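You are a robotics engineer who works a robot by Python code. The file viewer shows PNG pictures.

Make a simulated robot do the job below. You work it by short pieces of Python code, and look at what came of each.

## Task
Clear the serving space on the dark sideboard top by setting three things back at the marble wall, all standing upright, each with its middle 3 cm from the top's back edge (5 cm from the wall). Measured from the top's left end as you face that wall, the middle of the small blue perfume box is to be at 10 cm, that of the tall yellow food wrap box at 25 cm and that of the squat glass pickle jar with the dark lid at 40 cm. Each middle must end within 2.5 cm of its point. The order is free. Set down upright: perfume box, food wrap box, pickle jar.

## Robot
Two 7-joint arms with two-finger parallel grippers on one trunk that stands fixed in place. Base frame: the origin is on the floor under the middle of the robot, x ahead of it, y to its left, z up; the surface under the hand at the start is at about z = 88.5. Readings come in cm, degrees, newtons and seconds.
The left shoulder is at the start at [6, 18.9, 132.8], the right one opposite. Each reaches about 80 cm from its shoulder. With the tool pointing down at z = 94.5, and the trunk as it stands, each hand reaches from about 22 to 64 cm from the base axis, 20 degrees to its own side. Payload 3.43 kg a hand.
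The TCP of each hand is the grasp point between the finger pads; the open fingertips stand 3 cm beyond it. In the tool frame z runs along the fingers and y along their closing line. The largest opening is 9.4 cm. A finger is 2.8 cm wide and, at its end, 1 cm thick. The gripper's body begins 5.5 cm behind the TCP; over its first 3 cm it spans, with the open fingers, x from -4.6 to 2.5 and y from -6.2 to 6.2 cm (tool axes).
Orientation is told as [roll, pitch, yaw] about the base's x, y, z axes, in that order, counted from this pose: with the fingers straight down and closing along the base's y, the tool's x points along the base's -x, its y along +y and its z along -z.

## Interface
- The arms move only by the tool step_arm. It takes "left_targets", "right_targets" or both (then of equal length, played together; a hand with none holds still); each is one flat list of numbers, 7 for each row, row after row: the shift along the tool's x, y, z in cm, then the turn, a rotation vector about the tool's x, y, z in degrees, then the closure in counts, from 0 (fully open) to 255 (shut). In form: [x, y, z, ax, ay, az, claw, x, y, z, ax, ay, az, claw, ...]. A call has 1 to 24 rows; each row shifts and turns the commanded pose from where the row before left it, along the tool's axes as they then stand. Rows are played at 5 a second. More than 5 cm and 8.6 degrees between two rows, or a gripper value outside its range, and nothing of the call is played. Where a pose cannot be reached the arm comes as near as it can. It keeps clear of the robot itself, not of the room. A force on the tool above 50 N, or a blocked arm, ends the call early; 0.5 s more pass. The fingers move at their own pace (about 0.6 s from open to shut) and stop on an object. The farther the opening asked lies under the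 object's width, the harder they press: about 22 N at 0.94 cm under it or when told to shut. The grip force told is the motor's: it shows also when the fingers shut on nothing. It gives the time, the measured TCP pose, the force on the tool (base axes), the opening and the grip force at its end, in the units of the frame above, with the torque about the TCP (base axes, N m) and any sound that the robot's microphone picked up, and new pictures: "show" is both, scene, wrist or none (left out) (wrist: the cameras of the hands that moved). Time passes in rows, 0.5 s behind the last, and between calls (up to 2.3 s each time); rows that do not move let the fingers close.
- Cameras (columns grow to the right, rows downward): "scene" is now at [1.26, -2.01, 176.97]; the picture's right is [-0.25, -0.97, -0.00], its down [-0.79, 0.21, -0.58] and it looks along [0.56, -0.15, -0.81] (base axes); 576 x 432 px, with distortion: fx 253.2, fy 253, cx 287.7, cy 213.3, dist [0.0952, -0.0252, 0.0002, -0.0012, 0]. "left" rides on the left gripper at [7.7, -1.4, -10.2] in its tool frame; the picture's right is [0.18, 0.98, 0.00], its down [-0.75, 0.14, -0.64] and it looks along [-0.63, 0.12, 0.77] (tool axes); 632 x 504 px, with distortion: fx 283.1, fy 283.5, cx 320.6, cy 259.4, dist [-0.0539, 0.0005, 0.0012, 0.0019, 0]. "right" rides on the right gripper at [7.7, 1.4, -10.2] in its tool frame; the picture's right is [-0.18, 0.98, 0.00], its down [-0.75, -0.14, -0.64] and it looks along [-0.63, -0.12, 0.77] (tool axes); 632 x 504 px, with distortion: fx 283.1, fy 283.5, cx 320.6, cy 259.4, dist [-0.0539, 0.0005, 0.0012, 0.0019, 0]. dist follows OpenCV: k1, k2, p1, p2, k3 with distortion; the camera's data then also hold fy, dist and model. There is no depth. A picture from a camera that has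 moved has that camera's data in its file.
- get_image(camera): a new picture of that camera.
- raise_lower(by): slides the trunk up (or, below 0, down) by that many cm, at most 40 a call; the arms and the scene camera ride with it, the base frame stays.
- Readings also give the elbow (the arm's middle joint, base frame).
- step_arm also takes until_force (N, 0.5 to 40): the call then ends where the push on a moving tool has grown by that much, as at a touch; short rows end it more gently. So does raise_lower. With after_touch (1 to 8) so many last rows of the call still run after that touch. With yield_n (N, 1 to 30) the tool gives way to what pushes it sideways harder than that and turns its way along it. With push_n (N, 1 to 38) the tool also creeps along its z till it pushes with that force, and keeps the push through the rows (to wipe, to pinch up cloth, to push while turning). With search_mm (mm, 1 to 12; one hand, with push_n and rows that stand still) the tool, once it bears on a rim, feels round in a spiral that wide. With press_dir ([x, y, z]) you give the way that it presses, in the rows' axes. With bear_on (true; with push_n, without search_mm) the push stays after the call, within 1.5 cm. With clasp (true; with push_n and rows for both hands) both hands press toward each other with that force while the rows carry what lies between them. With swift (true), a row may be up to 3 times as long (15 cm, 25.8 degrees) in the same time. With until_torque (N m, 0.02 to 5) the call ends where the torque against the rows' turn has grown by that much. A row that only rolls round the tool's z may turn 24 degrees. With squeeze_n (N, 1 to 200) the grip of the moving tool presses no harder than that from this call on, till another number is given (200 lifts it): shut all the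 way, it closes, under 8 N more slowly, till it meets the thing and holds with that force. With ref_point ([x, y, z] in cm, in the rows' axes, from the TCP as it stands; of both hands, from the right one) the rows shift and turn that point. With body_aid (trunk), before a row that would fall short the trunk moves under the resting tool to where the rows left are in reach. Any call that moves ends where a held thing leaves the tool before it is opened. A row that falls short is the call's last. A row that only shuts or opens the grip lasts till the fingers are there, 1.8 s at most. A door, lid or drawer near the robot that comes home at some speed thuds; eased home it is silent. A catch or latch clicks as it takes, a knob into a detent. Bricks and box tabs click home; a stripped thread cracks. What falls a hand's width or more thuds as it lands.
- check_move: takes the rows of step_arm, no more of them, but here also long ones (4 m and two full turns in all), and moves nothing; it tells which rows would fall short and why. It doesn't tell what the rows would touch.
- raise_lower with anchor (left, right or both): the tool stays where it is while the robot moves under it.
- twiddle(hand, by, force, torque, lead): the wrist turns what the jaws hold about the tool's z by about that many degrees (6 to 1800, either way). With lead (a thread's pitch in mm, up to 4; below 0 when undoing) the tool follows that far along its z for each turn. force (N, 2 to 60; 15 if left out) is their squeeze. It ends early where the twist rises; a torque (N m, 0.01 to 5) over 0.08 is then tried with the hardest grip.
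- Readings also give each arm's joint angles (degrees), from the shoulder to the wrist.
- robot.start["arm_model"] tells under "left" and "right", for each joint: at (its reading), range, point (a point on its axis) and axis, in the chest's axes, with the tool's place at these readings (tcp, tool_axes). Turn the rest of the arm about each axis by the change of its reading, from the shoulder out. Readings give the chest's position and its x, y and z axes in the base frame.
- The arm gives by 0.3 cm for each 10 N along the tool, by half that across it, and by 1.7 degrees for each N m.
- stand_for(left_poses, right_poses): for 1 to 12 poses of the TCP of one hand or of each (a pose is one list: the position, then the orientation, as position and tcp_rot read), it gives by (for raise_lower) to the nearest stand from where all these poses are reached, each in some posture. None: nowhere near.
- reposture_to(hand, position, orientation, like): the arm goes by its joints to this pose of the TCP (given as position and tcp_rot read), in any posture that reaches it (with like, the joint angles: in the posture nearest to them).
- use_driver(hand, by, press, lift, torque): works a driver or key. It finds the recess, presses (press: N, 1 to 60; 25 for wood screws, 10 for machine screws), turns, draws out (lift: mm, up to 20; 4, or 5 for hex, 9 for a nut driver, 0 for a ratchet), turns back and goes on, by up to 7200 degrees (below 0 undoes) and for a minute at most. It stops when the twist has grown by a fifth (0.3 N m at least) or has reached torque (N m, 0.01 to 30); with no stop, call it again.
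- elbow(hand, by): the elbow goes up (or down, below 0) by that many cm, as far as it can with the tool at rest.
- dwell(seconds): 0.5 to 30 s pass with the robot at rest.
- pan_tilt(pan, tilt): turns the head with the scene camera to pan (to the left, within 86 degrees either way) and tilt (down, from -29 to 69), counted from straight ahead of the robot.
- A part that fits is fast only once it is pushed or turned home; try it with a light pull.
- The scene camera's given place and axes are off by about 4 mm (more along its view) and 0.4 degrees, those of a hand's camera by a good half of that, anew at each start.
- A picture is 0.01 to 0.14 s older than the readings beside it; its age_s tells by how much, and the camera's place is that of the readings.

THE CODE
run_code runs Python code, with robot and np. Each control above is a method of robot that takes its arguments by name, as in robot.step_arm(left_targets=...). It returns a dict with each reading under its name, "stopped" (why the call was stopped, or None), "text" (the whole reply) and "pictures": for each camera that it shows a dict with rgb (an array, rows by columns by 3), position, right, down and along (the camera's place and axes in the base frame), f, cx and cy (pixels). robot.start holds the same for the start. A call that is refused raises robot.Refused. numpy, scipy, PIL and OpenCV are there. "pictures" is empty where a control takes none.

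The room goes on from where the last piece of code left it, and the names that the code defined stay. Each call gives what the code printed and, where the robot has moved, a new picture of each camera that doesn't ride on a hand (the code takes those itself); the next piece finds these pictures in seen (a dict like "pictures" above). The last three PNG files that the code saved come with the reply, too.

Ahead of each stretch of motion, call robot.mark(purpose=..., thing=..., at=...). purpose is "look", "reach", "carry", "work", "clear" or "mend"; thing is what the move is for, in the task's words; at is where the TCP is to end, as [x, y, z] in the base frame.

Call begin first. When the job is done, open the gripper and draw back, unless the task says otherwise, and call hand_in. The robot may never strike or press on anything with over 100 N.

Request:
begin()

```text
The code runs in /workdir/runs/start0.
t: 0.0
left_position: [35.04, -1.84, 122.43]
left_tcp_rot: [-0.1, 0.0, -0.1]
left_wrist_force: [1.0, -0.7, -0.8]
left_moment: [0.04, -0.03, 0.02]
left_grip_width: 9.38
left_grasp_force: 0.1
left_joint angles: [-35.6, 19.6, 4.2, 114.4, 0.0, 41.8, 35.5]
left_elbow: [18.11, 10.21, 161.0]
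right_position: [29.84, -28.72, 118.99]
right_tcp_rot: [-0.1, 0.0, 0.0]
right_wrist_force: [0.6, -0.1, 0.1]
right_moment: [0.01, -0.01, 0.0]
right_grip_width: 9.4
right_grasp_force: 0.1
right_joint angles: [22.4, -1.0, 25.7, 126.4, 0.0, 28.9, -22.4]
right_elbow: [14.7, -22.59, 161.68]
trunk travel left (down, up): [-90.0, 9.0]
chest position: [0.11, -0.16, 132.65]
chest axes: [[1.0, -0.0002, -0.0009], [0.0002, 1.0, 0.0008], [0.0009, -0.0008, 1.0]]
head pan, tilt: [-14.7, 54.4]
at 0 s; pictures: scene
```

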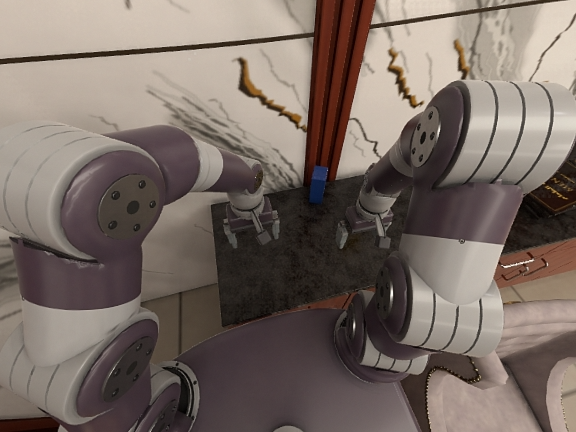

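```python
from PIL import Image
import cv2, json
print(robot.start.keys())
print(robot.start['arm_model'])
P={}
for c in ['scene','left','right']:
    r=robot.get_image(camera=c)
    p=r['pictures'][c]
    P[c]=p
    print(c,{k:v for k,v in p.items() if k!='rgb'})
    im=Image.fromarray(p['rgb'])
    im.resize((im.width*2,im.height*2),Image.LANCZOS).save(f'{c}.png')
```

```text
dict_keys(['stopped', 'text', 't', 'left_position', 'left_tcp_rot', 'left_wrist_force', 'left_moment', 'left_grip_width', 'left_grasp_force', 'left_joint angles', 'left_elbow', 'right_position', 'right_tcp_rot', 'right_wrist_force', 'right_moment', 'right_grip_width', 'right_grasp_force', 'right_joint angles', 'right_elbow', 'trunk travel left (down, up)', 'chest position', 'chest axes', 'head pan, tilt', 'pictures', 'arm_model'])
{'left': {'at': [-35.62, 19.56, 4.2, 114.37, 0.04, 41.82, 35.54], 'range': [[-129.0, 129.0], [-18.0, 155.0], [-26.0, 95.0], [2.0, 147.0], [-164.0, 164.0], [-115.0, 55.0], [-172.0, 172.0]], 'point': [[5.89, 18.98, -9.97], [5.88, 18.99, 0.03], [10.19, 15.91, 15.0], [17.95, 10.35, 28.14], [24.75, 5.47, 24.02], [34.75, -1.69, 10.34], [34.76, -1.7, 3.34]], 'axis': [[-0.0009, 0.0008, 1.0], [0.5824, 0.8129, -0.0001], [0.5824, 0.8129, -0.0001], [0.5824, 0.8129, -0.0001], [-0.5433, 0.3893, 0.7438], [0.582, 0.8132, -0.0006], [-0.0014, 0.0017, 1.0]], 'slides': [False, False, False, False, False, False, False], 'tcp': [34.78, -1.72, -10.16], 'tool_axes': [[-1.0, 0.0009, -0.0014], [0.0009, 1.0, -0.0017], [0.0014, -0.0017, -1.0]]}, 'right': {'at': [22.37, -0.98, 25.67, 126.38, 0.0, 28.93, -22.37], 'range': [[-129.0, 129.0], [-18.0, 155.0], [-26.0, 95.0], [2.0, 147.0], [-164.0, 164.0], [-115.0, 55.0], [-172.0, 172.0]], 'point': [[5.89, -18.78, -9.94], [5.88, -18.77, 0.06], [5.61, -18.66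, 15.93], [14.65, -22.37, 28.92], [21.33, -25.12, 23.03], [29.58, -28.52, 6.95], [29.58, -28.53, -0.05]], 'axis': [[0.0009, -0.0008, -1.0], [0.3806, 0.9247, -0.0004], [0.3806, 0.9247, -0.0004], [0.3806, 0.9247, -0.0004], [0.4482, -0.1849, -0.8746], [0.3806, 0.9247, -0.0004], [0.001, -0.0009, -1.0]], 'slides': [False, False, False, False, False, False, False], 'tcp': [29.6, -28.54, -13.55], 'tool_axes': [[-1.0, 0.0001, -0.001], [0.0001, 1.0, -0.0009], [0.001, -0.0009, -1.0]]}}
scene {'position': array([  1.26,  -2.01, 176.97]), 'right': array([-2.535e-01, -9.673e-01, -6.000e-04]), 'down': array([-0.7875,  0.2067, -0.5806]), 'along': array([ 0.5618, -0.1467, -0.8142]), 'f': 253.2, 'cx': 287.7, 'cy': 213.3, 'fy': 253.0, 'dist': array([ 0.0952, -0.0252,  0.0002, -0.0012,  0.    ]), 'model': 'radial', 'age_s': 0.019}
left {'position': array([ 27.26,  -3.36, 132.69]), 'right': array([-0.1833,  0.9831,  0.0013]), 'down': array([0.7551, 0.1399, 0.6405]), 'along': array([ 0.6295,  0.1184, -0.768 ]), 'f': 283.1, 'cx': 320.6, 'cy': 259.4, 'fy': 283.5, 'dist': array([-0.0539,  0.0005,  0.0012,  0.0019,  0.    ]), 'model': 'radial', 'age_s': 0.033}
right {'position': array([ 22.14, -27.25, 129.2 ]), 'right': array([1.831e-01, 9.831e-01, 4.000e-04]), 'down': array([ 0.7541, -0.1407,  0.6414]), 'along': array([ 0.6306, -0.1172, -0.7672]), 'f': 283.1, 'cx': 320.6, 'cy': 259.4, 'fy': 283.5, 'dist': array([-0.0539,  0.0005,  0.0012,  0.0019,  0.    ]), 'model': 'radial', 'age_s': 0.032}
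at 0 s; pictures: scene.png, left.png, right.png
```

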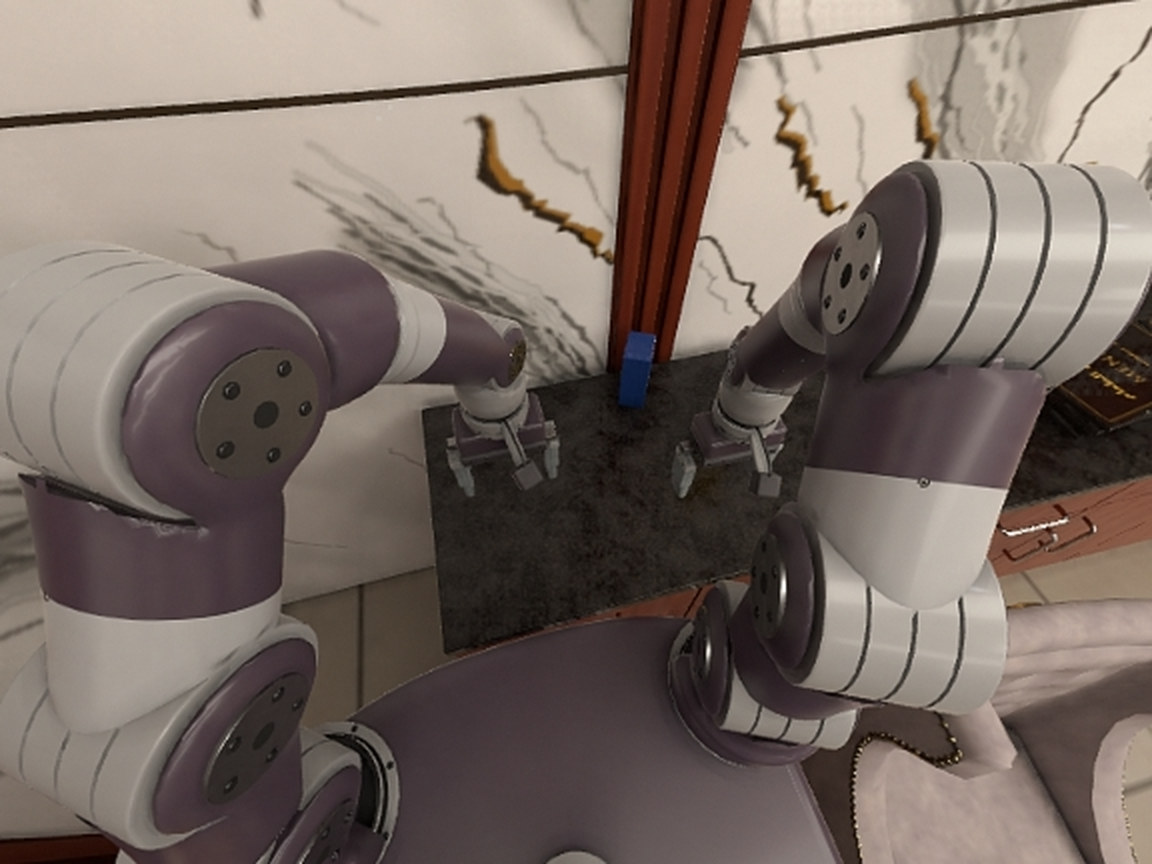

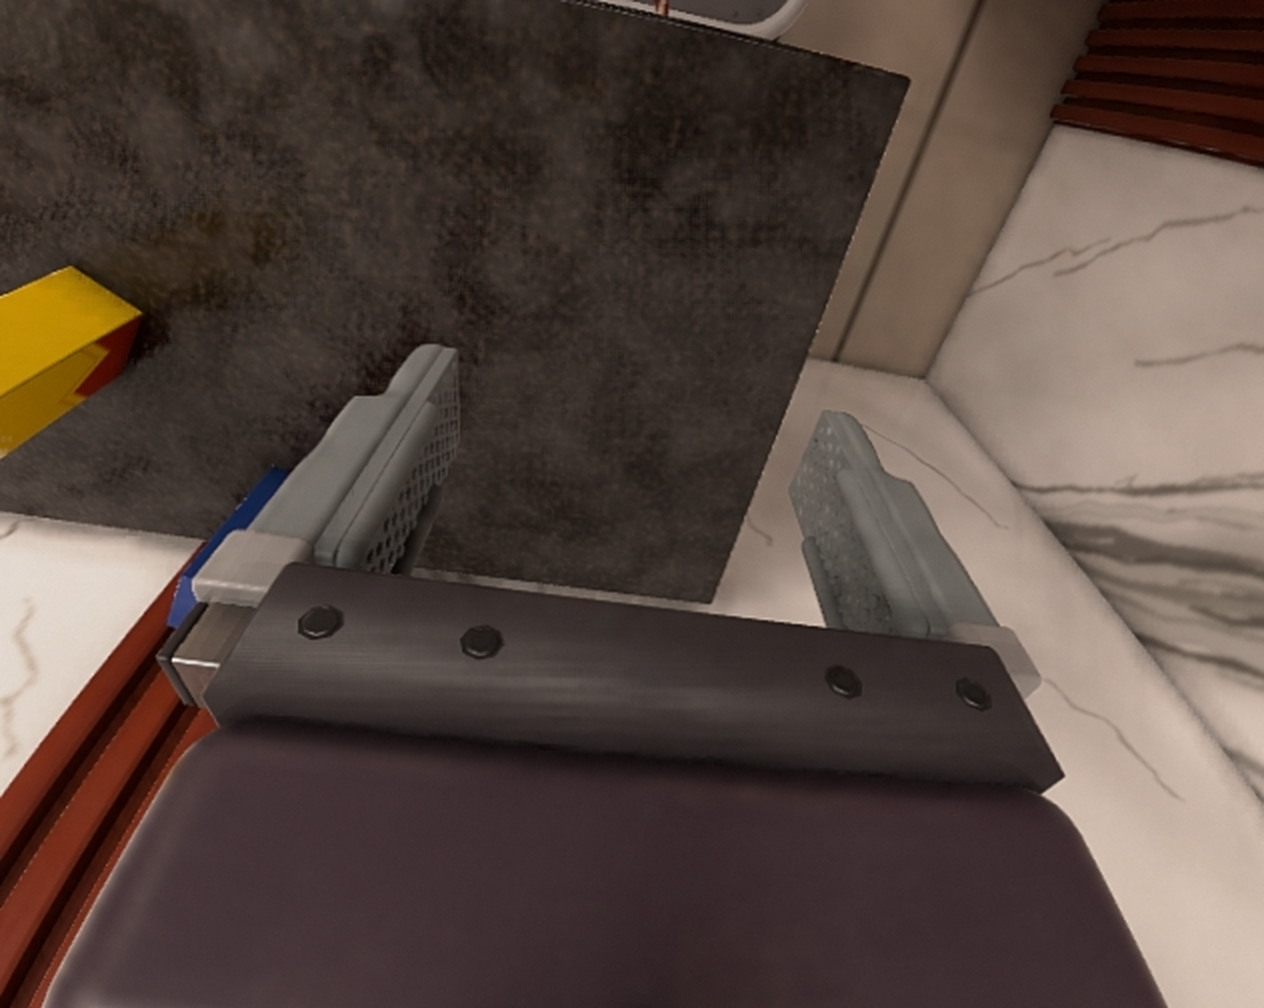

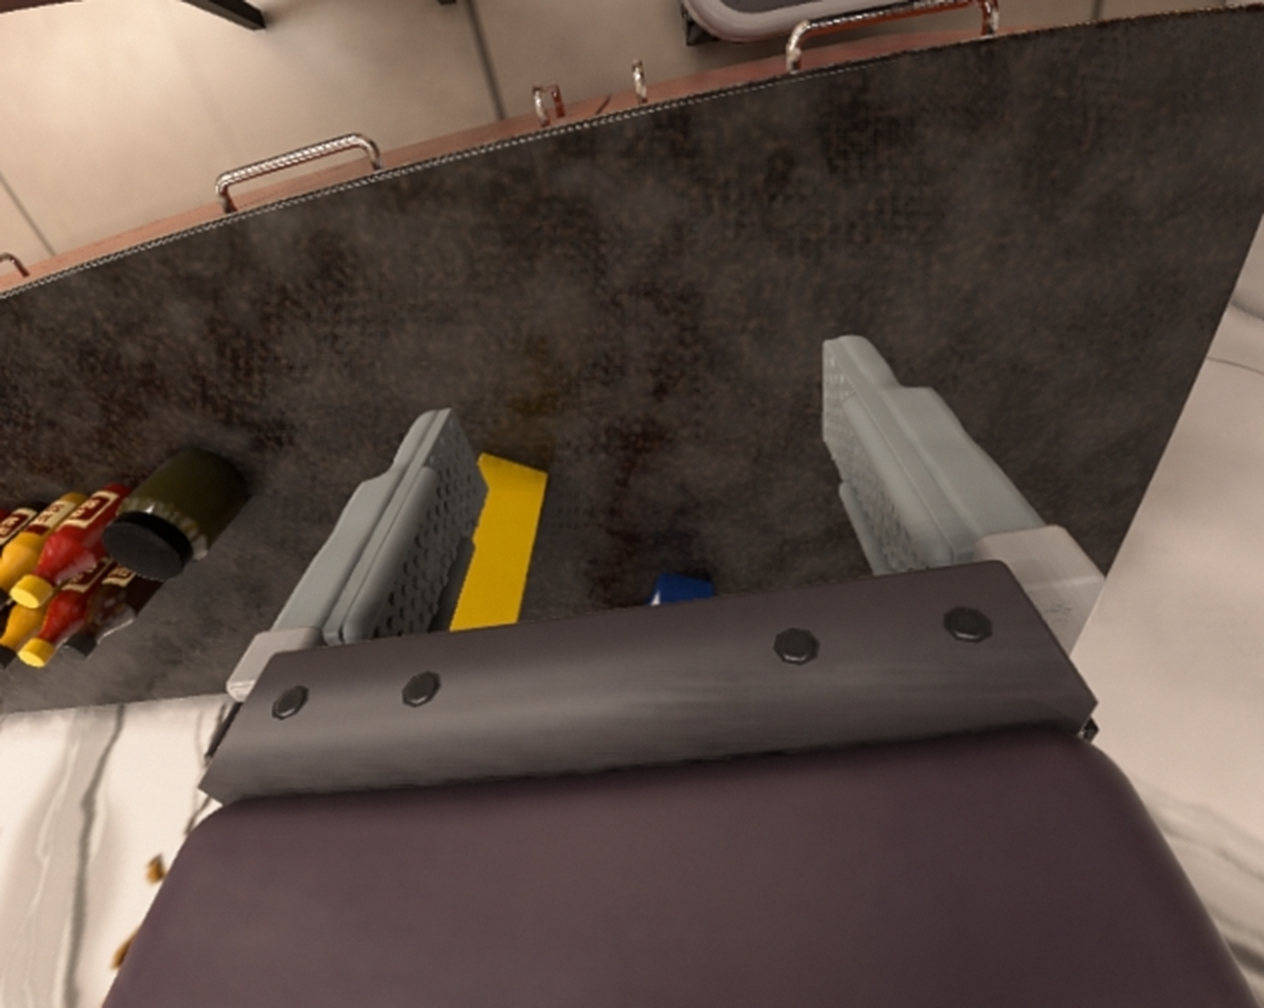

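```python
from scipy.spatial.transform import Rotation as Rot
def K(p): return np.array([[p['f'],0,p['cx']],[0,p.get('fy',p['f']),p['cy']],[0,0,1.]])
def Rc(p): return np.array([p['right'],p['down'],p['along']])
def ray(p,u,v):
    n=cv2.undistortPointsIter(np.array([[[u,v]]],float),K(p),np.array(p['dist'],float),None,None,(3,100,1e-9))[0,0]
    d=Rc(p).T@np.array([n[0],n[1],1.]); return d/np.linalg.norm(d)
def onz(p,u,v,z=88.5):
    d=ray(p,u,v); o=np.array(p['position']); return o+d*(z-o[2])/d[2]
def proj(p,X):
    X=np.atleast_2d(np.array(X,float)); Xc=(X-np.array(p['position']))@Rc(p).T
    uv,_=cv2.projectPoints(Xc,np.zeros(3),np.zeros(3),K(p),np.array(p['dist'],float)); return uv[:,0]
def tri(obs):
    A=np.zeros((3,3));b=np.zeros(3)
    for p,u,v in obs:
        d=ray(p,u,v);M=np.eye(3)-np.outer(d,d);A+=M;b+=M@np.array(p['position'])
    X=np.linalg.solve(A,b)
    return X,[np.round(proj(p,X)[0]-[u,v],1) for p,u,v in obs]
def crop(p,box,s,name,gamma=1.0,grid=10):
    from PIL import ImageDraw
    a=(255*(p['rgb']/255.)**gamma).astype(np.uint8)
    x0,y0,x1,y1=box
    im=Image.fromarray(a).crop(box).resize(((x1-x0)*s,(y1-y0)*s),Image.BICUBIC)
    d=ImageDraw.Draw(im)
    for x in range((x0//grid+1)*grid,x1,grid):
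        X=(x-x0+0.5)*s; d.line([(X,0),(X,8)],fill=(0,255,0)); d.text((X+2,8),str(x),fill=(0,255,0))
    for y in range((y0//grid+1)*grid,y1,grid):
        Y=(y-y0+0.5)*s; d.line([(0,Y),(8,Y)],fill=(0,255,0)); d.text((10,Y-5),str(y),fill=(0,255,0))
    if name: im.save(name)
    return im
np.set_printoptions(precision=2,suppress=True)
S,L,R=P['scene'],P['left'],P['right']
def h(u,v): return (u/2-0.25,v/2-0.25)
print('back-left',onz(S,*h(422,409)),onz(L,*h(711,603)),tri([(S,*h(422,409)),(L,*h(711,603))]))
print('front-left',onz(S,*h(445,653)),onz(L,*h(910,77)),tri([(S,*h(445,653)),(L,*h(910,77))]))
for q in [(530,390),(600,376),(700,355),(725,349)]: print('S back',onz(S,*h(*q)))
for q in [(0,513),(200,540),(420,568)]: print('L back',onz(L,*h(*q)))
for q in [(0,714),(220,695)]: print('R back',onz(R,*h(*q)))
for q in [(0,297),(300,198),(700,98),(1000,38),(1260,5)]: print('R front',onz(R,*h(*q)))
for q in [(1255,220),(1100,600)]: print('R left',onz(R,*h(*q)))
print('blue',onz(S,*h(618,404)),onz(S,*h(641,406)),onz(R,*h(662,574)),onz(R,*h(711,580)),onz(L,*h(276,466)))
print('yellow',onz(L,*h(72,267)),onz(L,*h(142,314)),onz(L,*h(124,370)),onz(R,*h(482,453)),onz(R,*h(547,472)))
print('jar',onz(R,*h(205,480)),onz(R,*h(145,545),100))
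crop(S,(290,150,350,220),12,'a.png',0.7)
crop(R,(0,200,160,360),6,'b.png',0.6)
crop(L,(0,110,180,330),5,'c.png',0.7)
```

```text
back-left [75.52 13.28 88.5 ] [74.43 13.67 88.5 ] (array([75.59, 13.67, 87.88]), [array([-0.6,  0.9]), array([-1.5,  1.3])])
front-left [24.65 13.53 88.5 ] [24.46 13.43 88.5 ] (array([24.52, 13.4 , 88.8 ]), [array([0.3, 0.1]), array([0.5, 0.6])])
S back [ 74.91 -10.53  88.5 ]
S back [ 74.92 -27.01  88.5 ]
S back [ 75.15 -51.73  88.5 ]
S back [ 75.43 -58.17  88.5 ]
L back [ 75.32 -66.19  88.5 ]
L back [ 75.08 -43.4   88.5 ]
L back [ 74.82 -19.39  88.5 ]
R back [  75.17 -136.02   88.5 ]
R back [ 75.17 -94.47  88.5 ]
R front [ 24.8  -77.63  88.5 ]
R front [ 24.51 -50.49  88.5 ]
R front [ 24.38 -24.19  88.5 ]
R front [24.13 -6.89 88.5 ]
R front [23.92  8.64 88.5 ]
R left [36.74 13.11 88.5 ]
R left [76.25 14.22 88.5 ]
blue [ 66.02 -28.57  88.5 ] [ 64.19 -33.31  88.5 ] [ 63.11 -32.76  88.5 ] [ 64.9  -27.94  88.5 ] [ 63.31 -32.53  88.5 ]
yellow [ 46.2  -45.48  88.5 ] [ 49.43 -40.76  88.5 ] [ 54.99 -44.25  88.5 ] [ 45.79 -45.59  88.5 ] [ 48.75 -40.65  88.5 ]
jar [ 43.56 -72.06  88.5 ] [ 41.79 -68.12 100.  ]
at 0 s; pictures: a.png, b.png, c.png
```

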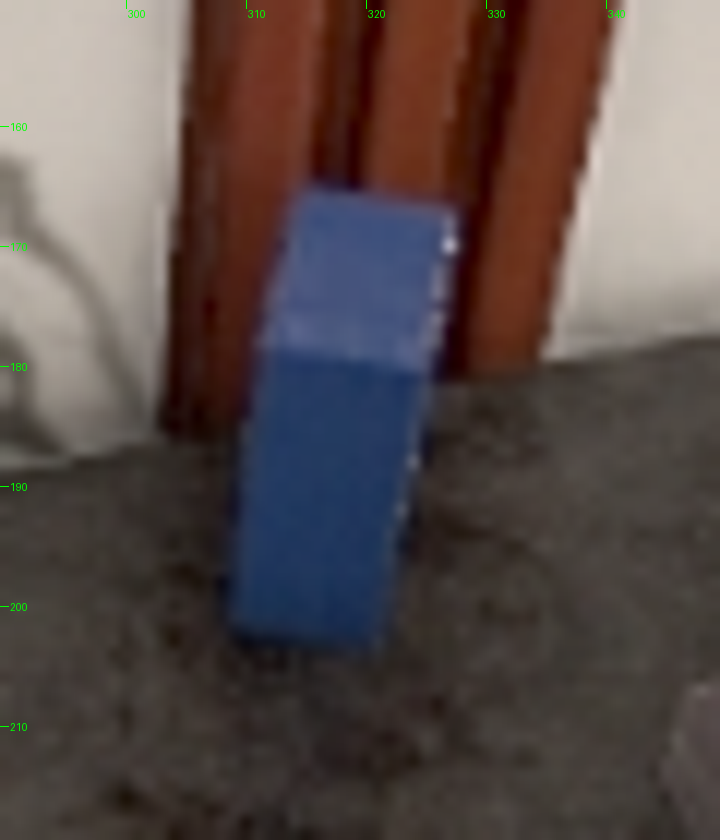

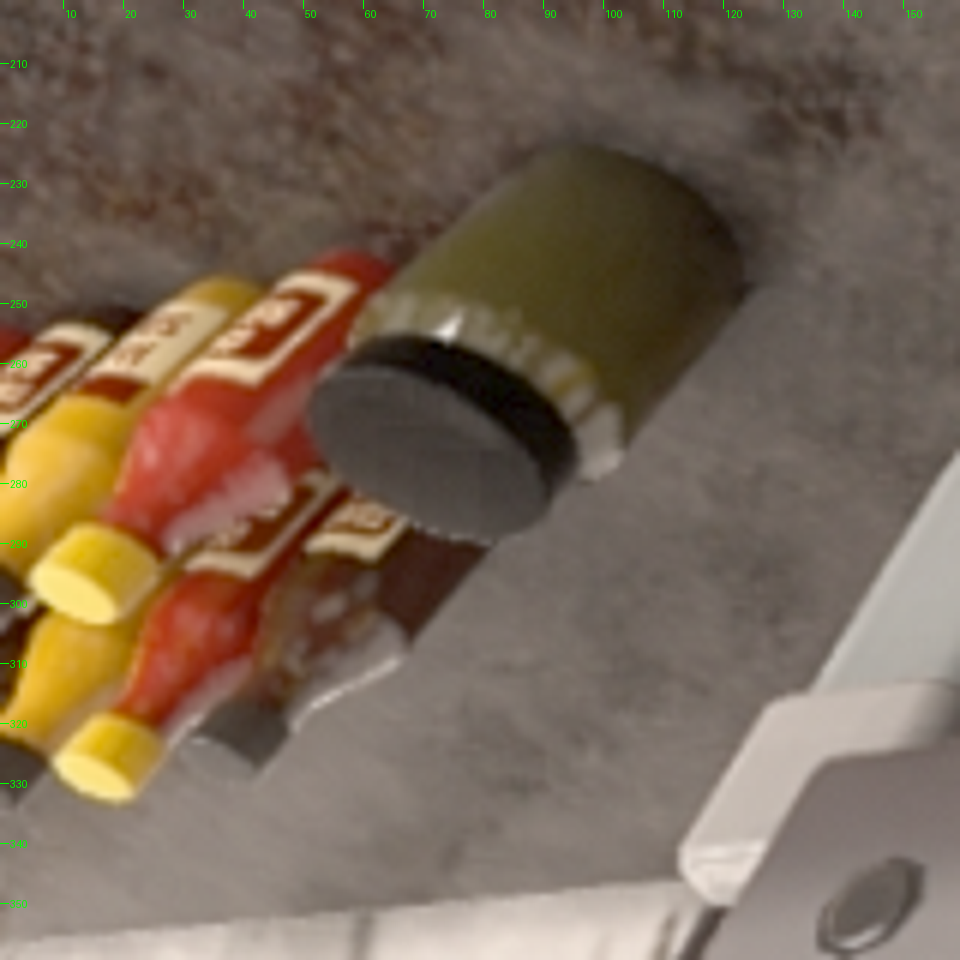

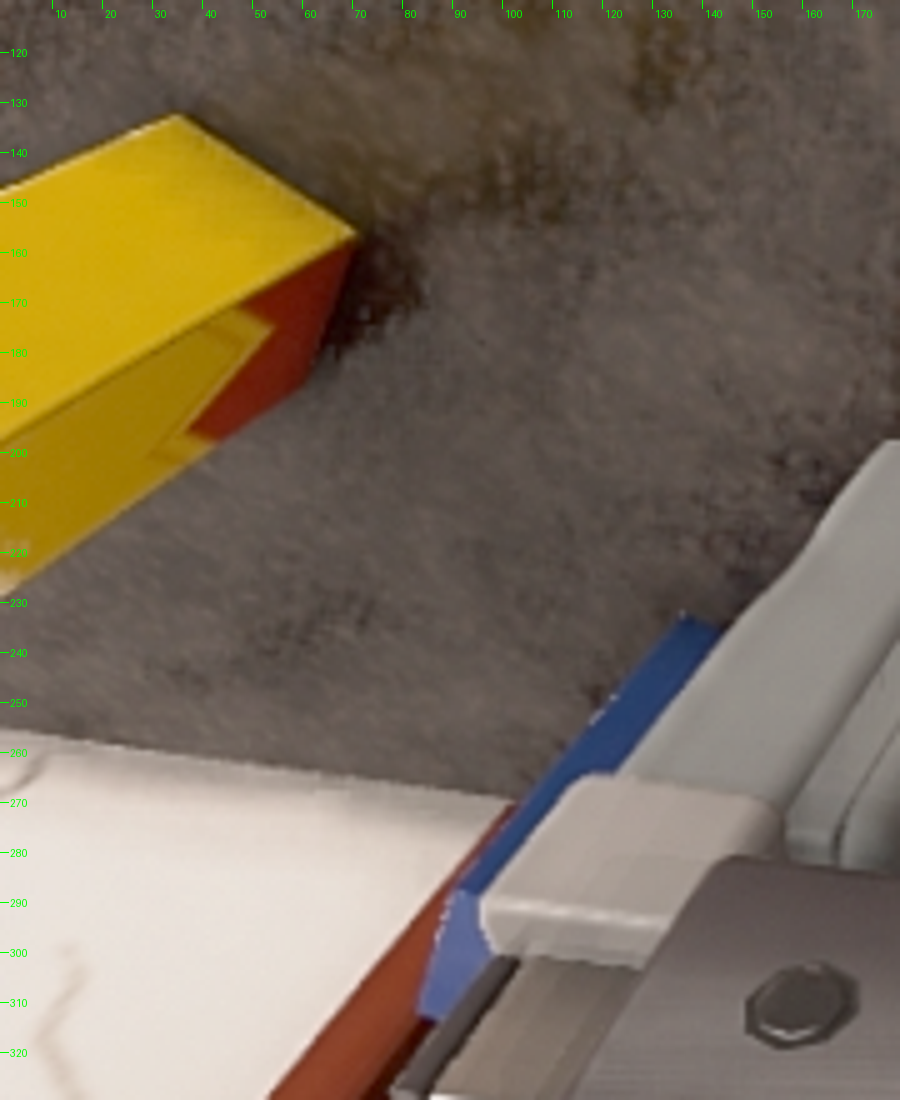

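```python
from scipy.optimize import least_squares
def corner(q,i,j,k):
    cx,cy,yaw,d,w,H=q; c,s=np.cos(np.radians(yaw)),np.sin(np.radians(yaw))
    return np.array([cx+c*i*d/2-s*j*w/2, cy+s*i*d/2+c*j*w/2, 88.5+k*H])
obsB=[(S,(-1,1,0),(308.3,202.6)),(S,(-1,-1,0),(320.8,204)),(S,(-1,1,1),(310.8,178.3)),(S,(-1,-1,1),(325.6,180.5)),(S,(1,1,1),(314,164.6)),(S,(1,-1,1),(327.8,166.6)),
 (L,(-1,-1,0),(136,232)),(L,(-1,-1,1),(90.5,288)),(L,(1,-1,1),(82.5,312)),(R,(-1,-1,0),h(662,574)),(R,(-1,1,0),h(711,580))]
f=lambda q:np.concatenate([proj(p,corner(q,*c))[0]-np.array(uv) for p,c,uv in obsB])
r=least_squares(f,[67,-31,-20,6,5,13]); qB=r.x; print('blue',r.x,r.fun)
# jar fit from silhouette points of lid top ellipse + base
lid=[(51,267),(55,261.5),(62,260),(72,263),(82,270),(89,279),(90,285),(84,289.5),(74,288.5),(63,283),(54,274.5)]
base=[(92,224.5),(98,223),(106,225),(114,230),(120,237),(123.5,245)]
def circ(pts,z):
    X=np.array([onz(R,u,v,z)[:2] for u,v in pts])
    r=least_squares(lambda c:np.linalg.norm(X-c[:2],axis=1)-c[2],[*X.mean(0),3]); return r.x,np.abs(r.fun).max()
print('base',circ(base,88.5),circ(base,89))
for z in [97,98,99,100,101,102]: print(z,circ(lid,z))
print('ketchup base',onz(R,57,241),onz(R,35,245), 'cap',[onz(R,13,298,z) for z in (104,106,108)])
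print('pillar',onz(S,302.5,186),onz(S,334,180),onz(L,102,270))
for uv in [(302.6,185),(307,100),(311,50),(316,1),(335,178),(350,125),(362,65),(375,1)]:
    d=ray(S,*uv);o=S['position']; print(uv,o+d*(77-o[0])/d[0])
crop(S,(280,0,400,200),5,'a.png',0.8)
crop(R,(200,200,380,330),6,'b.png',0.7)
print(robot.stand_for(right_poses=[[67,-31,98,0,-45,-21],[72,3.5,98,0,-45,5],[72,-11.5,108,0,-60,0],[72,-26.5,97,0,-45,0],[44,-72,97,0,-45,-50]]))
```

```text
blue [ 67.84 -32.25 -27.26   7.86   5.23  14.93] [-0.19  0.17 -0.93  0.81 -0.2   1.15 -1.75  1.07 -0.17  1.03 -1.25  0.95
  0.29 -0.09 -1.14 -0.65 -0.49  1.15 -0.06  0.14 -0.57  2.24]
base (array([ 43.39, -71.38,   3.26]), np.float64(0.1284376745689224)) (array([ 43.13, -70.83,   3.22]), np.float64(0.12685981612661346))
97 (array([ 44.39, -73.13,   3.14]), np.float64(0.19745296513522614))
98 (array([ 43.7 , -71.71,   3.05]), np.float64(0.1913208855827917))
99 (array([ 43.01, -70.28,   2.95]), np.float64(0.1851888060534579))
100 (array([ 42.32, -68.86,   2.85]), np.float64(0.1790567264253755))
101 (array([ 41.63, -67.43,   2.75]), np.float64(0.17292464683562647))
102 (array([ 40.94, -66.01,   2.66]), np.float64(0.1667925672771342))
ketchup base [ 42.01 -81.32  88.5 ] [ 41.89 -86.75  88.5 ] cap [array([ 41.73, -75.91, 104.  ]), array([ 40.18, -72.05, 106.  ]), array([ 38.62, -68.19, 108.  ])]
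pillar [ 75.63 -28.55  88.5 ] [ 75.43 -43.95  88.5 ] [ 75.06 -42.9   88.5 ]
(302.6, 185) [ 77.   -29.05  87.57]
(307, 100) [ 77.   -28.44 129.39]
(311, 50) [ 77.   -28.63 143.8 ]
(316, 1) [ 77.   -29.05 154.16]
(335, 178) [ 77.   -45.14  87.92]
(350, 125) [ 77.   -46.45 116.58]
(362, 65) [ 77.   -45.61 137.75]
(375, 1) [ 77.   -45.05 152.79]
{'stopped': None, 'text': 'by: None', 'by': None, 'pictures': {}}
at 0 s; pictures: scene, a.png, b.png
```

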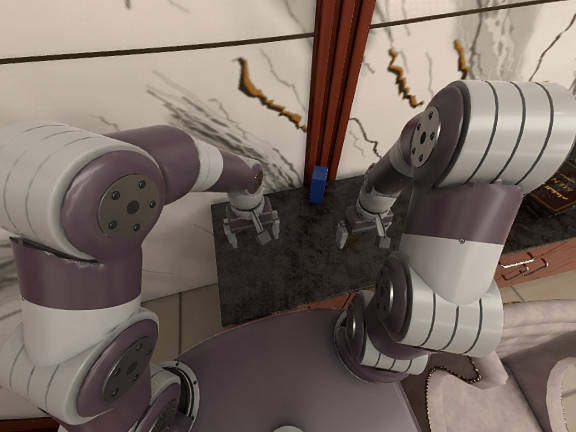

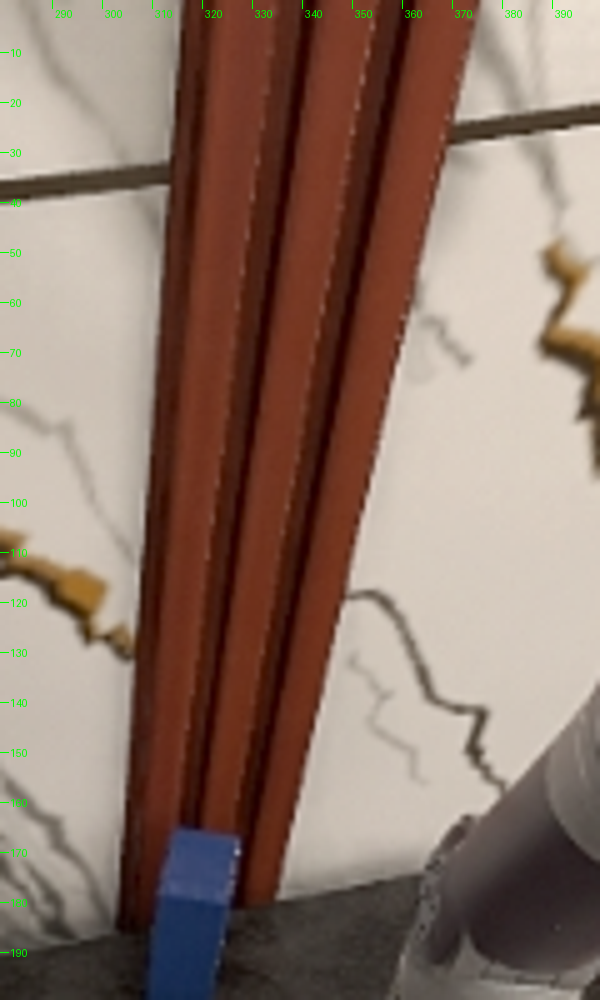

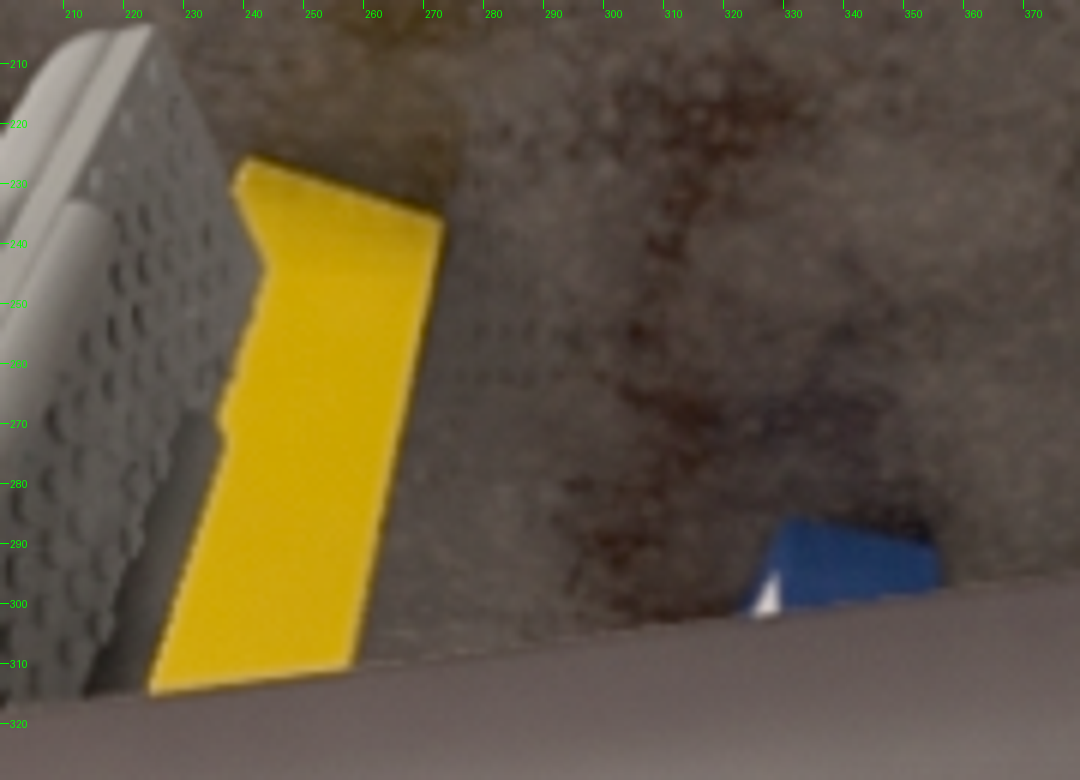

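```python
R0=np.diag([-1.,1,-1])
def Rof(rpy): return Rot.from_euler('xyz',rpy,degrees=True).as_matrix()@R0
def rpyof(M): return Rot.from_matrix(M@R0).as_euler('xyz',degrees=True)
AM=robot.start['arm_model']
CA=np.array(robot.start['chest axes']).T; CP=np.array(robot.start['chest position'])
def fk(side,q,dz=0):
    m=AM[side]; Rm=np.eye(3); t=np.zeros(3); pts=[]
    for i in range(7):
        p=np.array(m['point'][i]);a=np.array(m['axis'][i]);a=a/np.linalg.norm(a)
        pts.append(Rm@p+t)
        Ri=Rot.from_rotvec(a*np.radians(q[i]-m['at'][i])).as_matrix()
        t=Rm@(p-Ri@p)+t; Rm=Rm@Ri
    tcp=Rm@np.array(m['tcp'])+t; T=Rm@np.array(m['tool_axes']).T
    o=CP+[0,0,dz]
    return CA@tcp+o,CA@T,np.array([CA@p+o for p in pts])
def ik(side,pos,rpy,dz=0,q0=None):
    m=AM[side]; lo,hi=np.array(m['range']).T
    q0=np.array(m['at'] if q0 is None else q0,float); T=Rof(rpy)
    def f(q):
        p,M,_=fk(side,q,dz); return np.concatenate([p-pos,20*Rot.from_matrix(M@T.T).as_rotvec(),0.0005*(q-q0)])
    r=least_squares(f,np.clip(q0,lo+1.1,hi-1.1),bounds=(lo+1,hi-1)); return r.x,np.linalg.norm(r.fun[:6])
print(fk('right',robot.start['right_joint angles'])[0])
for dz in (0,-12,-20):
  print('dz',dz)
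  for ps in [[67.8,-32,98,0,-45,-25],[67.8,-32,98,0,-60,-25],[72,3.5,98,0,-45,15],[72,3.5,98,0,-60,15],[72,3.5,98,0,-60,0],[50.5,-45,106,0,-45,-32],[50.5,-45,106,0,-60,-32],[72,-11.5,106,0,-45,0],[72,-11.5,106,0,-60,0],[72,-26.5,95,0,-45,-7],[43.5,-71.5,95,0,-45,-55]]:
    q,e=ik('right',np.array(ps[:3]),ps[3:],dz); print(ps,np.round(q),round(e,2), robot.stand_for(right_poses=[ps])['by'] if dz==0 else '')
```

```text
[ 29.67 -28.7  119.04]
dz 0
[67.8, -32, 98, 0, -45, -25] [  8.  80.   5.  63.  47. -16. -34.] 0.0 -20.0
[67.8, -32, 98, 0, -60, -25] [  7.  79.  16.  59.  27. -36. -13.] 0.0 -20.0
[72, 3.5, 98, 0, -45, 15] [-20.  99.  -2.  29. -18.  11.  21.] 0.0 None
[72, 3.5, 98, 0, -60, 15] [-20.  95.   2.  40.  15. -18. -11.] 0.0 -30.0
[72, 3.5, 98, 0, -60, 0] [-25. 103.  -7.  36.  67. -23. -52.] 0.0 None
[50.5, -45, 106, 0, -45, -32] [ 30.  40.  35.  89.   3. -29.  -1.] 0.0 0.0
[50.5, -45, 106, 0, -60, -32] [ 29.  42.  42.  88.   3. -52.  -0.] 0.0 0.0
[72, -11.5, 106, 0, -45, 0] [ -8.  76.  -5.  68.  61.  -7. -55.] 0.0 -10.0
[72, -11.5, 106, 0, -60, 0] [ -9.  68.  16.  62.  17. -27. -11.] 0.0 -10.0
[72, -26.5, 95, 0, -45, -7] [ 6. 91.  4. 43.  7. -3. -7.] 0.0 -20.0
[43.5, -71.5, 95, 0, -45, -55] [54. 85.  9. 50.  3. -9. -2.] 0.0 -20.0
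dz -12
[67.8, -32, 98, 0, -45, -25] [  8.  63.   2.  78.  63. -13. -50.] 0.0 
[67.8, -32, 98, 0, -60, -25] [  7.  56.  20.  74.  30. -32. -17.] 0.0 
[72, 3.5, 98, 0, -45, 15] [-20.  70.  10.  45. -19.  10.  22.] 0.0 
[72, 3.5, 98, 0, -60, 15] [-20.  69.  11.  57.  15. -18. -11.] 0.0 
[72, 3.5, 98, 0, -60, 0] [-25.  76.   1.  58.  61. -25. -46.] 0.0 
[50.5, -45, 106, 0, -45, -32] [ 30.  22.  30.  98.   6. -16.  -4.] 0.0 
[50.5, -45, 106, 0, -60, -32] [ 29.  21.  39. 100.   3. -40.  -1.] 0.0 
[72, -11.5, 106, 0, -45, 0] [  -8.   61.   -7.   75.  138.   -9. -132.] 0.0 
[72, -11.5, 106, 0, -60, 0] [ -9.  51.  15.  72.  23. -19. -18.] 0.0 
[72, -26.5, 95, 0, -45, -7] [  6.  68.  10.  60.  12.  -2. -12.] 0.0 
[43.5, -71.5, 95, 0, -45, -55] [54. 62. 15. 64.  5. -6. -4.] 0.0 
dz -20
[67.8, -32, 98, 0, -45, -25] [  8.  55.  -4.  84.  97. -12. -85.] 0.0 
[67.8, -32, 98, 0, -60, -25] [  7.  46.  17.  81.  37. -27. -24.] 0.0 
[72, 3.5, 98, 0, -45, 15] [ -20.   70.  -12.   63.  163.  -14. -160.] 0.22 
[72, 3.5, 98, 0, -60, 15] [-20.  58.  10.  64.  21. -13. -18.] 0.0 
[72, 3.5, 98, 0, -60, 0] [-25.  65.  -0.  65.  72. -23. -57.] 0.0 
[50.5, -45, 106, 0, -45, -32] [ 30.  18.  17. 104.  20.  -5. -18.] 0.0 
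[50.5, -45, 106, 0, -60, -32] [ 29.  11.  32. 105.   5. -28.  -3.] 0.0 
[72, -11.5, 106, 0, -45, 0] [ -8.  46.  10.  62. -18.  19.  23.] 0.0 
[72, -11.5, 106, 0, -60, 0] [ -9.  45.   6.  78.  38. -12. -33.] 0.0 
[72, -26.5, 95, 0, -45, -7] [ 6. 55. 13. 62. -5.  5.  6.] 0.0 
[43.5, -71.5, 95, 0, -45, -55] [54. 47. 26. 60. -9.  3. 10.] 0.0
at 0 s; pictures: scene
```

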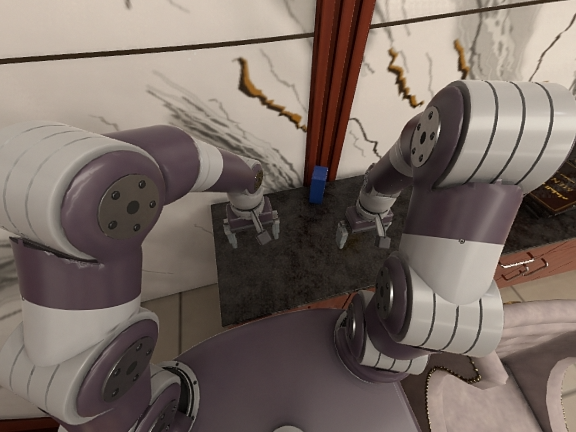

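```python
from scipy.spatial.transform import Slerp
from scipy.interpolate import PchipInterpolator
print('floor corner',onz(L,465,187,0),onz(L,527,60,0),onz(L,405,179,0))
ST=dict(robot.start)
def upd(r):
    for k,v in r.items():
        if k not in('pictures',): ST[k]=v
    return r
def cur(side): return np.array(ST[side+'_position'],float),Rof(ST[side+'_tcp_rot'])
def path(side,wps,g0,vmax=3.6,wmax=6.0,n=None,start=None):
    # wps: list of (pos,rpy,grip); smooth path through them with eased ends
    p0,M0=cur(side) if start is None else start
    Ps=np.array([p0]+[w[0] for w in wps],float); Ms=[M0]+[Rof(w[1]) for w in wps]; G=[g0]+[w[2] for w in wps]
    seg=[max(np.linalg.norm(Ps[i+1]-Ps[i])/vmax,np.degrees(Rot.from_matrix(Ms[i].T@Ms[i+1]).magnitude())/wmax,1e-3) for i in range(len(wps))]
    s=np.concatenate([[0],np.cumsum(seg)])
    E=np.array([rpyof(M) for M in Ms])
    if len(wps)>1: fp=PchipInterpolator(s,Ps); fe=PchipInterpolator(s,E)
    else:
        fp=lambda t:Ps[0]+(Ps[1]-Ps[0])*t/s[-1]; fe=lambda t:E[0]+(E[1]-E[0])*t/s[-1]
    if n is None: n=int(np.ceil(s[-1]))+2
    v=np.minimum(1,np.minimum(np.arange(n)+0.7,n-np.arange(n)-0.3)/2.2); tt=np.cumsum(v)/v.sum()*s[-1]; tt[-1]=s[-1]
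    rows=[];p,M=p0,M0;poses=[]
    for t in tt:
        pn=fp(t);Mn=Rof(fe(t));g=np.interp(t,s,G)
        rows.append([*(M.T@(pn-p)),*np.degrees(Rot.from_matrix(M.T@Mn).as_rotvec()),round(float(g))]);p,M=pn,Mn;poses.append((pn,fe(t)))
    rows=np.array(rows)
    return rows,poses
def flat(rows): return [round(float(x),4) for x in np.asarray(rows).ravel()]
def lim(rows): return len(rows),np.linalg.norm(rows[:,:3],axis=1).max().round(2),np.linalg.norm(rows[:,3:6],axis=1).max().round(2)
def toolz(rpy): return Rof(rpy)[:,2]
oB=[0,-60,-25]; gB=np.array([66.8,-31.7,100.3]); preB=gB-12*toolz(oB)
print(preB)
rr,_=path('right',[(preB+[0,0,20],oB,0)],0)
rl,_=path('left',[([30,29,122.4],[0,0,20],0)],0,n=len(rr))
print(lim(rr),lim(rl))
print(robot.check_move(left_targets=flat(rl),right_targets=flat(rr))['text'])
q=np.array(ST['right_joint angles'])
for p,e in _[:0]: pass
_,ps=path('right',[(preB+[0,0,20],oB,0)],0)
for p,e in ps:
    q,er=ik('right',p,e,0,q); print(p,np.round(q),round(er,2))
```

```text
floor corner [75.3  80.65  0.  ] [18.86 78.99  0.  ] [77.24 48.78  0.  ]
[ 57.38 -27.31 106.3 ]
(13, np.float64(2.55), np.float64(5.81)) (13, np.float64(2.79), np.float64(1.8))
every row is in reach
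[ 30.62 -28.68 119.2 ] [ 22.  -1.  26. 126.   1.  28. -22.] 0.0
[ 32.53 -28.58 119.7 ] [ 21.  -1.  26. 125.   4.  25. -23.] 0.0
[ 34.99 -28.46 120.36] [ 20.  -1.  26. 123.   8.  21. -23.] 0.0
[ 37.45 -28.33 121.01] [ 19.  -1.  26. 122.  11.  17. -22.] 0.0
[ 39.92 -28.2  121.66] [ 17.  -1.  27. 121.  14.  12. -21.] 0.0
[ 42.38 -28.08 122.32] [ 15.   0.  27. 120.  14.   6. -17.] 0.0
[ 44.84 -27.95 122.97] [ 13.  -6.  39. 110.  -7.   4.   7.] 0.0
[ 47.31 -27.82 123.63] [ 11. -17.  60.  94. -33.   6.  37.] 0.0
[ 49.77 -27.7  124.28] [  8. -17.  64.  89. -80.   7.  87.] 0.0
[ 52.23 -27.57 124.93] [   6.  -17.   70.   81. -100.   11.  109.] 0.0
[ 54.69 -27.45 125.59] [   4.  -17.   77.   71. -104.   16.  116.] 0.0
[ 56.6  -27.35 126.09] [   2.  -15.   80.   64. -107.   20.  120.] 0.0
[ 57.38 -27.31 126.3 ] [   1.  -14.   82.   62. -108.   21.  122.] 0.0
at 0 s; pictures: scene
```

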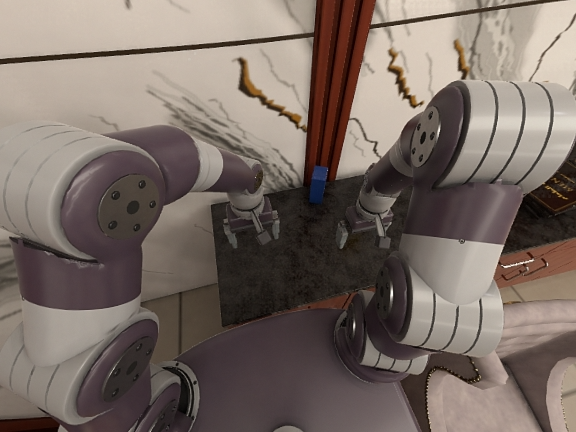

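```python
def rows_from(side,poses,gs,start=None):
    p,M=cur(side) if start is None else start; rows=[]
    for (pn,Mn),g in zip(poses,gs):
        rows.append([*(M.T@(pn-p)),*np.degrees(Rot.from_matrix(M.T@Mn).as_rotvec()),g]);p,M=pn,Mn
    return np.array(rows)
oB=[0,-68,-25]; gB=np.array([66.8,-31.7,99.8]); preB=gB-12*toolz(oB)
for dz in (-15,-18):
    seq=[(preB,oB),(gB,oB),(gB+[-4,5,4],[0,-68,-10]),(np.array([71.3,3.5,102]),[0,-68,10]),(np.array([71.3,3.5,99.5]),[0,-68,10]),(np.array([60,1.5,104]),[0,-68,10]),
     (np.array([40,-20,110]),[0,-75,-10]),(np.array([40,-38,108]),[0,-78,-32]),(np.array([50,-44.7,106]),[0,-78,-32]),(np.array([71,-11.5,106]),[0,-78,0]),(np.array([58,-11.5,108]),[0,-78,0]),
     (np.array([37,-62,101]),[0,-60,-55]),(np.array([43.5,-71.5,95]),[0,-60,-55]),(np.array([55,-48,100]),[0,-60,-30]),(np.array([71.5,-26.3,95]),[0,-60,-6])]
    rr=rows_from('right',[(p+[0,0,-dz],Rof(e)) for p,e in seq],[0]*len(seq))
    rl=rows_from('left',[(np.array([30,29,122.4]),Rof([0,0,20]))]*len(seq),[0]*len(seq))
    print(dz,robot.check_move(left_targets=flat(rl),right_targets=flat(rr))['text'])
    q=np.array([2,20,25,105,30,-30,-25.])
    for p,e in seq:
        q,er=ik('right',p,e,dz,[*q[:4],0,-30,0]); print(p,np.round(q),round(er,2))
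```

```text
-15 every row is in reach
[ 56.72 -27.   104.3 ] [  0.  28.  31. 105.  29. -54.  -8.] 0.0
[ 66.8 -31.7  99.8] [  6.  49.  22.  81.  26. -42. -13.] 0.0
[ 62.8 -26.7 103.8] [  7.  35.  27.  95.   4. -45.  -2.] 0.0
[ 71.3   3.5 102. ] [-22.  59.  12.  67.  25. -28. -18.] 0.0
[71.3  3.5 99.5] [-22.  64.  10.  66.  23. -30. -16.] 0.0
[ 60.    1.5 104. ] [-26.  40.  19.  98.  21. -46.  -9.] 0.0
[ 40 -20 110] [ -9.   5.  39. 144.  19. -82.   3.] 0.0
[ 40 -38 108] [ 26.   5.  51. 126.   6. -80.   0.] 0.0
[ 50.  -44.7 106. ] [ 29.  18.  50.  98.   3. -64.  -1.] 0.0
[ 71.  -11.5 106. ] [ -9.  41.  35.  67.  14. -42.  -8.] 0.0
[ 58.  -11.5 108. ] [-13.  16.  49.  95.  15. -59.  -5.] 0.0
[ 37 -62 101] [ 54.  21.  48.  88.   2. -38.  -1.] 0.0
[ 43.5 -71.5  95. ] [ 54.  51.  34.  60.   1. -25.  -1.] 0.0
[ 55 -48 100] [ 31.  30.  42.  82.  -2. -34.   1.] 0.0
[ 71.5 -26.3  95. ] [  7.  55.  30.  58.  -1. -23.   1.] 0.0
-18 every row is in reach
[ 56.72 -27.   104.3 ] [  0.  24.  28. 108.  31. -50. -11.] 0.0
[ 66.8 -31.7  99.8] [  6.  46.  20.  84.  28. -40. -15.] 0.0
[ 62.8 -26.7 103.8] [  7.  32.  24.  98.   5. -42.  -2.] 0.0
[ 71.3   3.5 102. ] [-22.  56.  10.  70.  27. -26. -20.] 0.0
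[71.3  3.5 99.5] [-22.  61.   8.  70.  25. -28. -17.] 0.0
[ 60.    1.5 104. ] [-26.  37.  15. 102.  22. -43. -10.] 0.0
[ 40 -20 110] [ -9.  -4.  36. 146.  20. -73.  -1.] 0.0
[ 40 -38 108] [ 26.  -1.  48. 129.   6. -74.  -0.] 0.0
[ 50.  -44.7 106. ] [ 29.  14.  47. 101.   3. -60.  -1.] 0.0
[ 71.  -11.5 106. ] [ -9.  38.  33.  70.  14. -40.  -9.] 0.0
[ 58.  -11.5 108. ] [-13.  13.  44.  99.  16. -55.  -6.] 0.0
[ 37 -62 101] [ 54.  18.  44.  93.   2. -35.  -1.] 0.0
[ 43.5 -71.5  95. ] [ 54.  48.  31.  64.   2. -24.  -1.] 0.0
[ 55 -48 100] [ 31.  28.  38.  86.  -2. -31.   1.] 0.0
[ 71.5 -26.3  95. ] [  7.  52.  27.  63.  -1. -22.   1.] 0.0
at 0 s; pictures: scene
```

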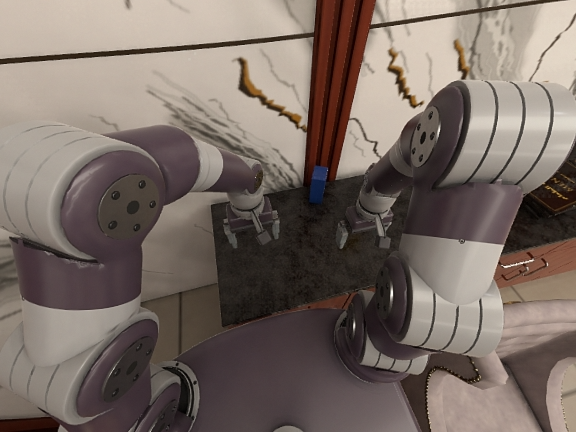

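```python
q0=np.array(ST['right_joint angles'],float)
q1,er=ik('right',preB,oB,-15,[0,25,31,105,29,-54,-8]); print(q1,er)
n=15
v=np.minimum(1,np.minimum(np.arange(n)+0.7,n-np.arange(n)-0.3)/2.2); tt=np.cumsum(v)/v.sum()
poses=[]
pS,MS=cur('right'); p0m,M0m,_=fk('right',q0)
for t in tt:
    q=q0+(q1-q0)*t
    q[4]=q1[4]*np.clip((t-0.45)/0.55,0,1)
    p,M,_=fk('right',q); p=p+(pS-p0m)*(1-t); poses.append((p,M)); print(p,rpyof(M),np.round(q))
rr=rows_from('right',poses,[0]*n)
rl,_=path('left',[([30,29,122.4],[0,0,20],0)],0,n=n)
print(lim(rr),lim(rl))
print(robot.check_move(left_targets=flat(rl),right_targets=flat(rr))['text'])
```

```text
[  0.03  27.17  31.94 104.76  29.07 -53.59  -8.38] 1.357921590364238e-06
[ 30.72 -28.82 118.77] [-0.64 -1.57  0.19] [ 22.  -0.  26. 126.   0.  27. -22.]
[ 32.87 -28.98 118.3 ] [-2.1  -5.38  0.77] [ 21.   1.  26. 125.   0.  22. -21.]
[ 35.65 -29.03 117.81] [ -3.86 -10.38   1.66] [ 19.   3.  27. 123.   0.  16. -20.]
[ 38.38 -28.92 117.44] [ -5.49 -15.43   2.68] [ 17.   6.  27. 121.   0.  10. -19.]
[ 41.06 -28.62 117.21] [ -7.01 -20.53   3.84] [ 15.   8.  28. 120.   0.   3. -18.]
[ 43.65 -28.15 117.1 ] [ -8.44 -25.67   5.13] [ 14.  10.  28. 118.   0.  -3. -17.]
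[ 46.13 -27.55 117.11] [ -9.53 -30.93   5.82] [ 12.  12.  29. 116.   1.  -9. -16.]
[ 48.39 -27.15 117.22] [ -9.05 -36.53   2.56] [ 10.  14.  29. 115.   5. -15. -15.]
[ 50.43 -26.88 117.43] [ -8.4  -42.    -0.96] [  9.  16.  30. 113.   9. -22. -14.]
[ 52.22 -26.73 117.7 ] [ -7.53 -47.34  -4.79] [  7.  18.  30. 111.  13. -28. -13.]
[ 53.75 -26.69 118.03] [ -6.41 -52.55  -8.94] [  5.  21.  30. 110.  17. -34. -12.]
[ 55.01 -26.73 118.4 ] [ -4.94 -57.66 -13.49] [  4.  23.  31. 108.  21. -41. -11.]
[ 55.99 -26.84 118.81] [ -2.99 -62.66 -18.57] [  2.  25.  31. 107.  25. -47. -10.]
[ 56.54 -26.95 119.15] [ -1.   -66.45 -23.  ] [  1.  26.  32. 105.  28. -52.  -9.]
[ 56.72 -27.   119.3 ] [  0. -68. -25.] [  0.  27.  32. 105.  29. -54.  -8.]
(15, np.float64(2.82), np.float64(6.36)) (15, np.float64(2.37), np.float64(1.52))
every row is in reach
at 0 s; pictures: scene
```

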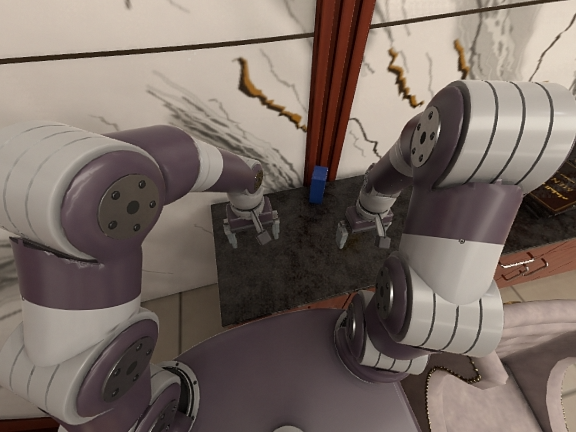

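```python
def show(r,names=None,s=2,gamma=0.8):
    for c,p in r['pictures'].items():
        if names and c not in names: continue
        a=(255*(p['rgb']/255.)**gamma).astype(np.uint8)
        im=Image.fromarray(a); im.resize((im.width*s,im.height*s),Image.LANCZOS).save(f'{c}.png')
robot.mark(purpose='reach',thing='perfume box',at=[float(x) for x in preB])
r=upd(robot.step_arm(left_targets=flat(rl),right_targets=flat(rr),show='both'))
print(r['text']); P1=r['pictures']; show(r)
```

```text
t: 4.2
left_position: [29.89, 28.94, 122.41]
left_tcp_rot: [0.1, -0.2, 20.1]
left_wrist_force: [0.6, 0.7, 0.5]
left_moment: [0.0, 0.02, -0.01]
left_grip_width: 9.38
left_grasp_force: 0.0
left_joint angles: [22.8, 3.1, 10.0, 133.5, -0.1, 33.3, -2.6]
left_elbow: [13.04, 21.68, 163.74]
right_position: [56.55, -26.92, 119.57]
right_tcp_rot: [0.2, -67.8, -25.2]
right_wrist_force: [-0.5, 1.3, -0.1]
right_moment: [0.0, -0.01, -0.03]
right_grip_width: 9.4
right_grasp_force: 0.1
right_joint angles: [0.2, 22.6, 39.8, 100.1, 29.5, -52.2, -9.1]
right_elbow: [27.79, -19.08, 151.92]
left joints allow a turn about the tool's z of: [170.0, -170.0]
right joints allow a turn about the tool's z of: [200.0, -160.0]
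trunk travel left (down, up): [-90.0, 9.0]
chest position: [0.13, 0.03, 133.24]
chest axes: [[1.0, 0.0, -0.0012], [0.0, 1.0, -0.0002], [0.0012, 0.0002, 1.0]]
head pan, tilt: [-14.7, 54.4]
at 4 s; pictures: scene, scene.png, right.png, left.png
```

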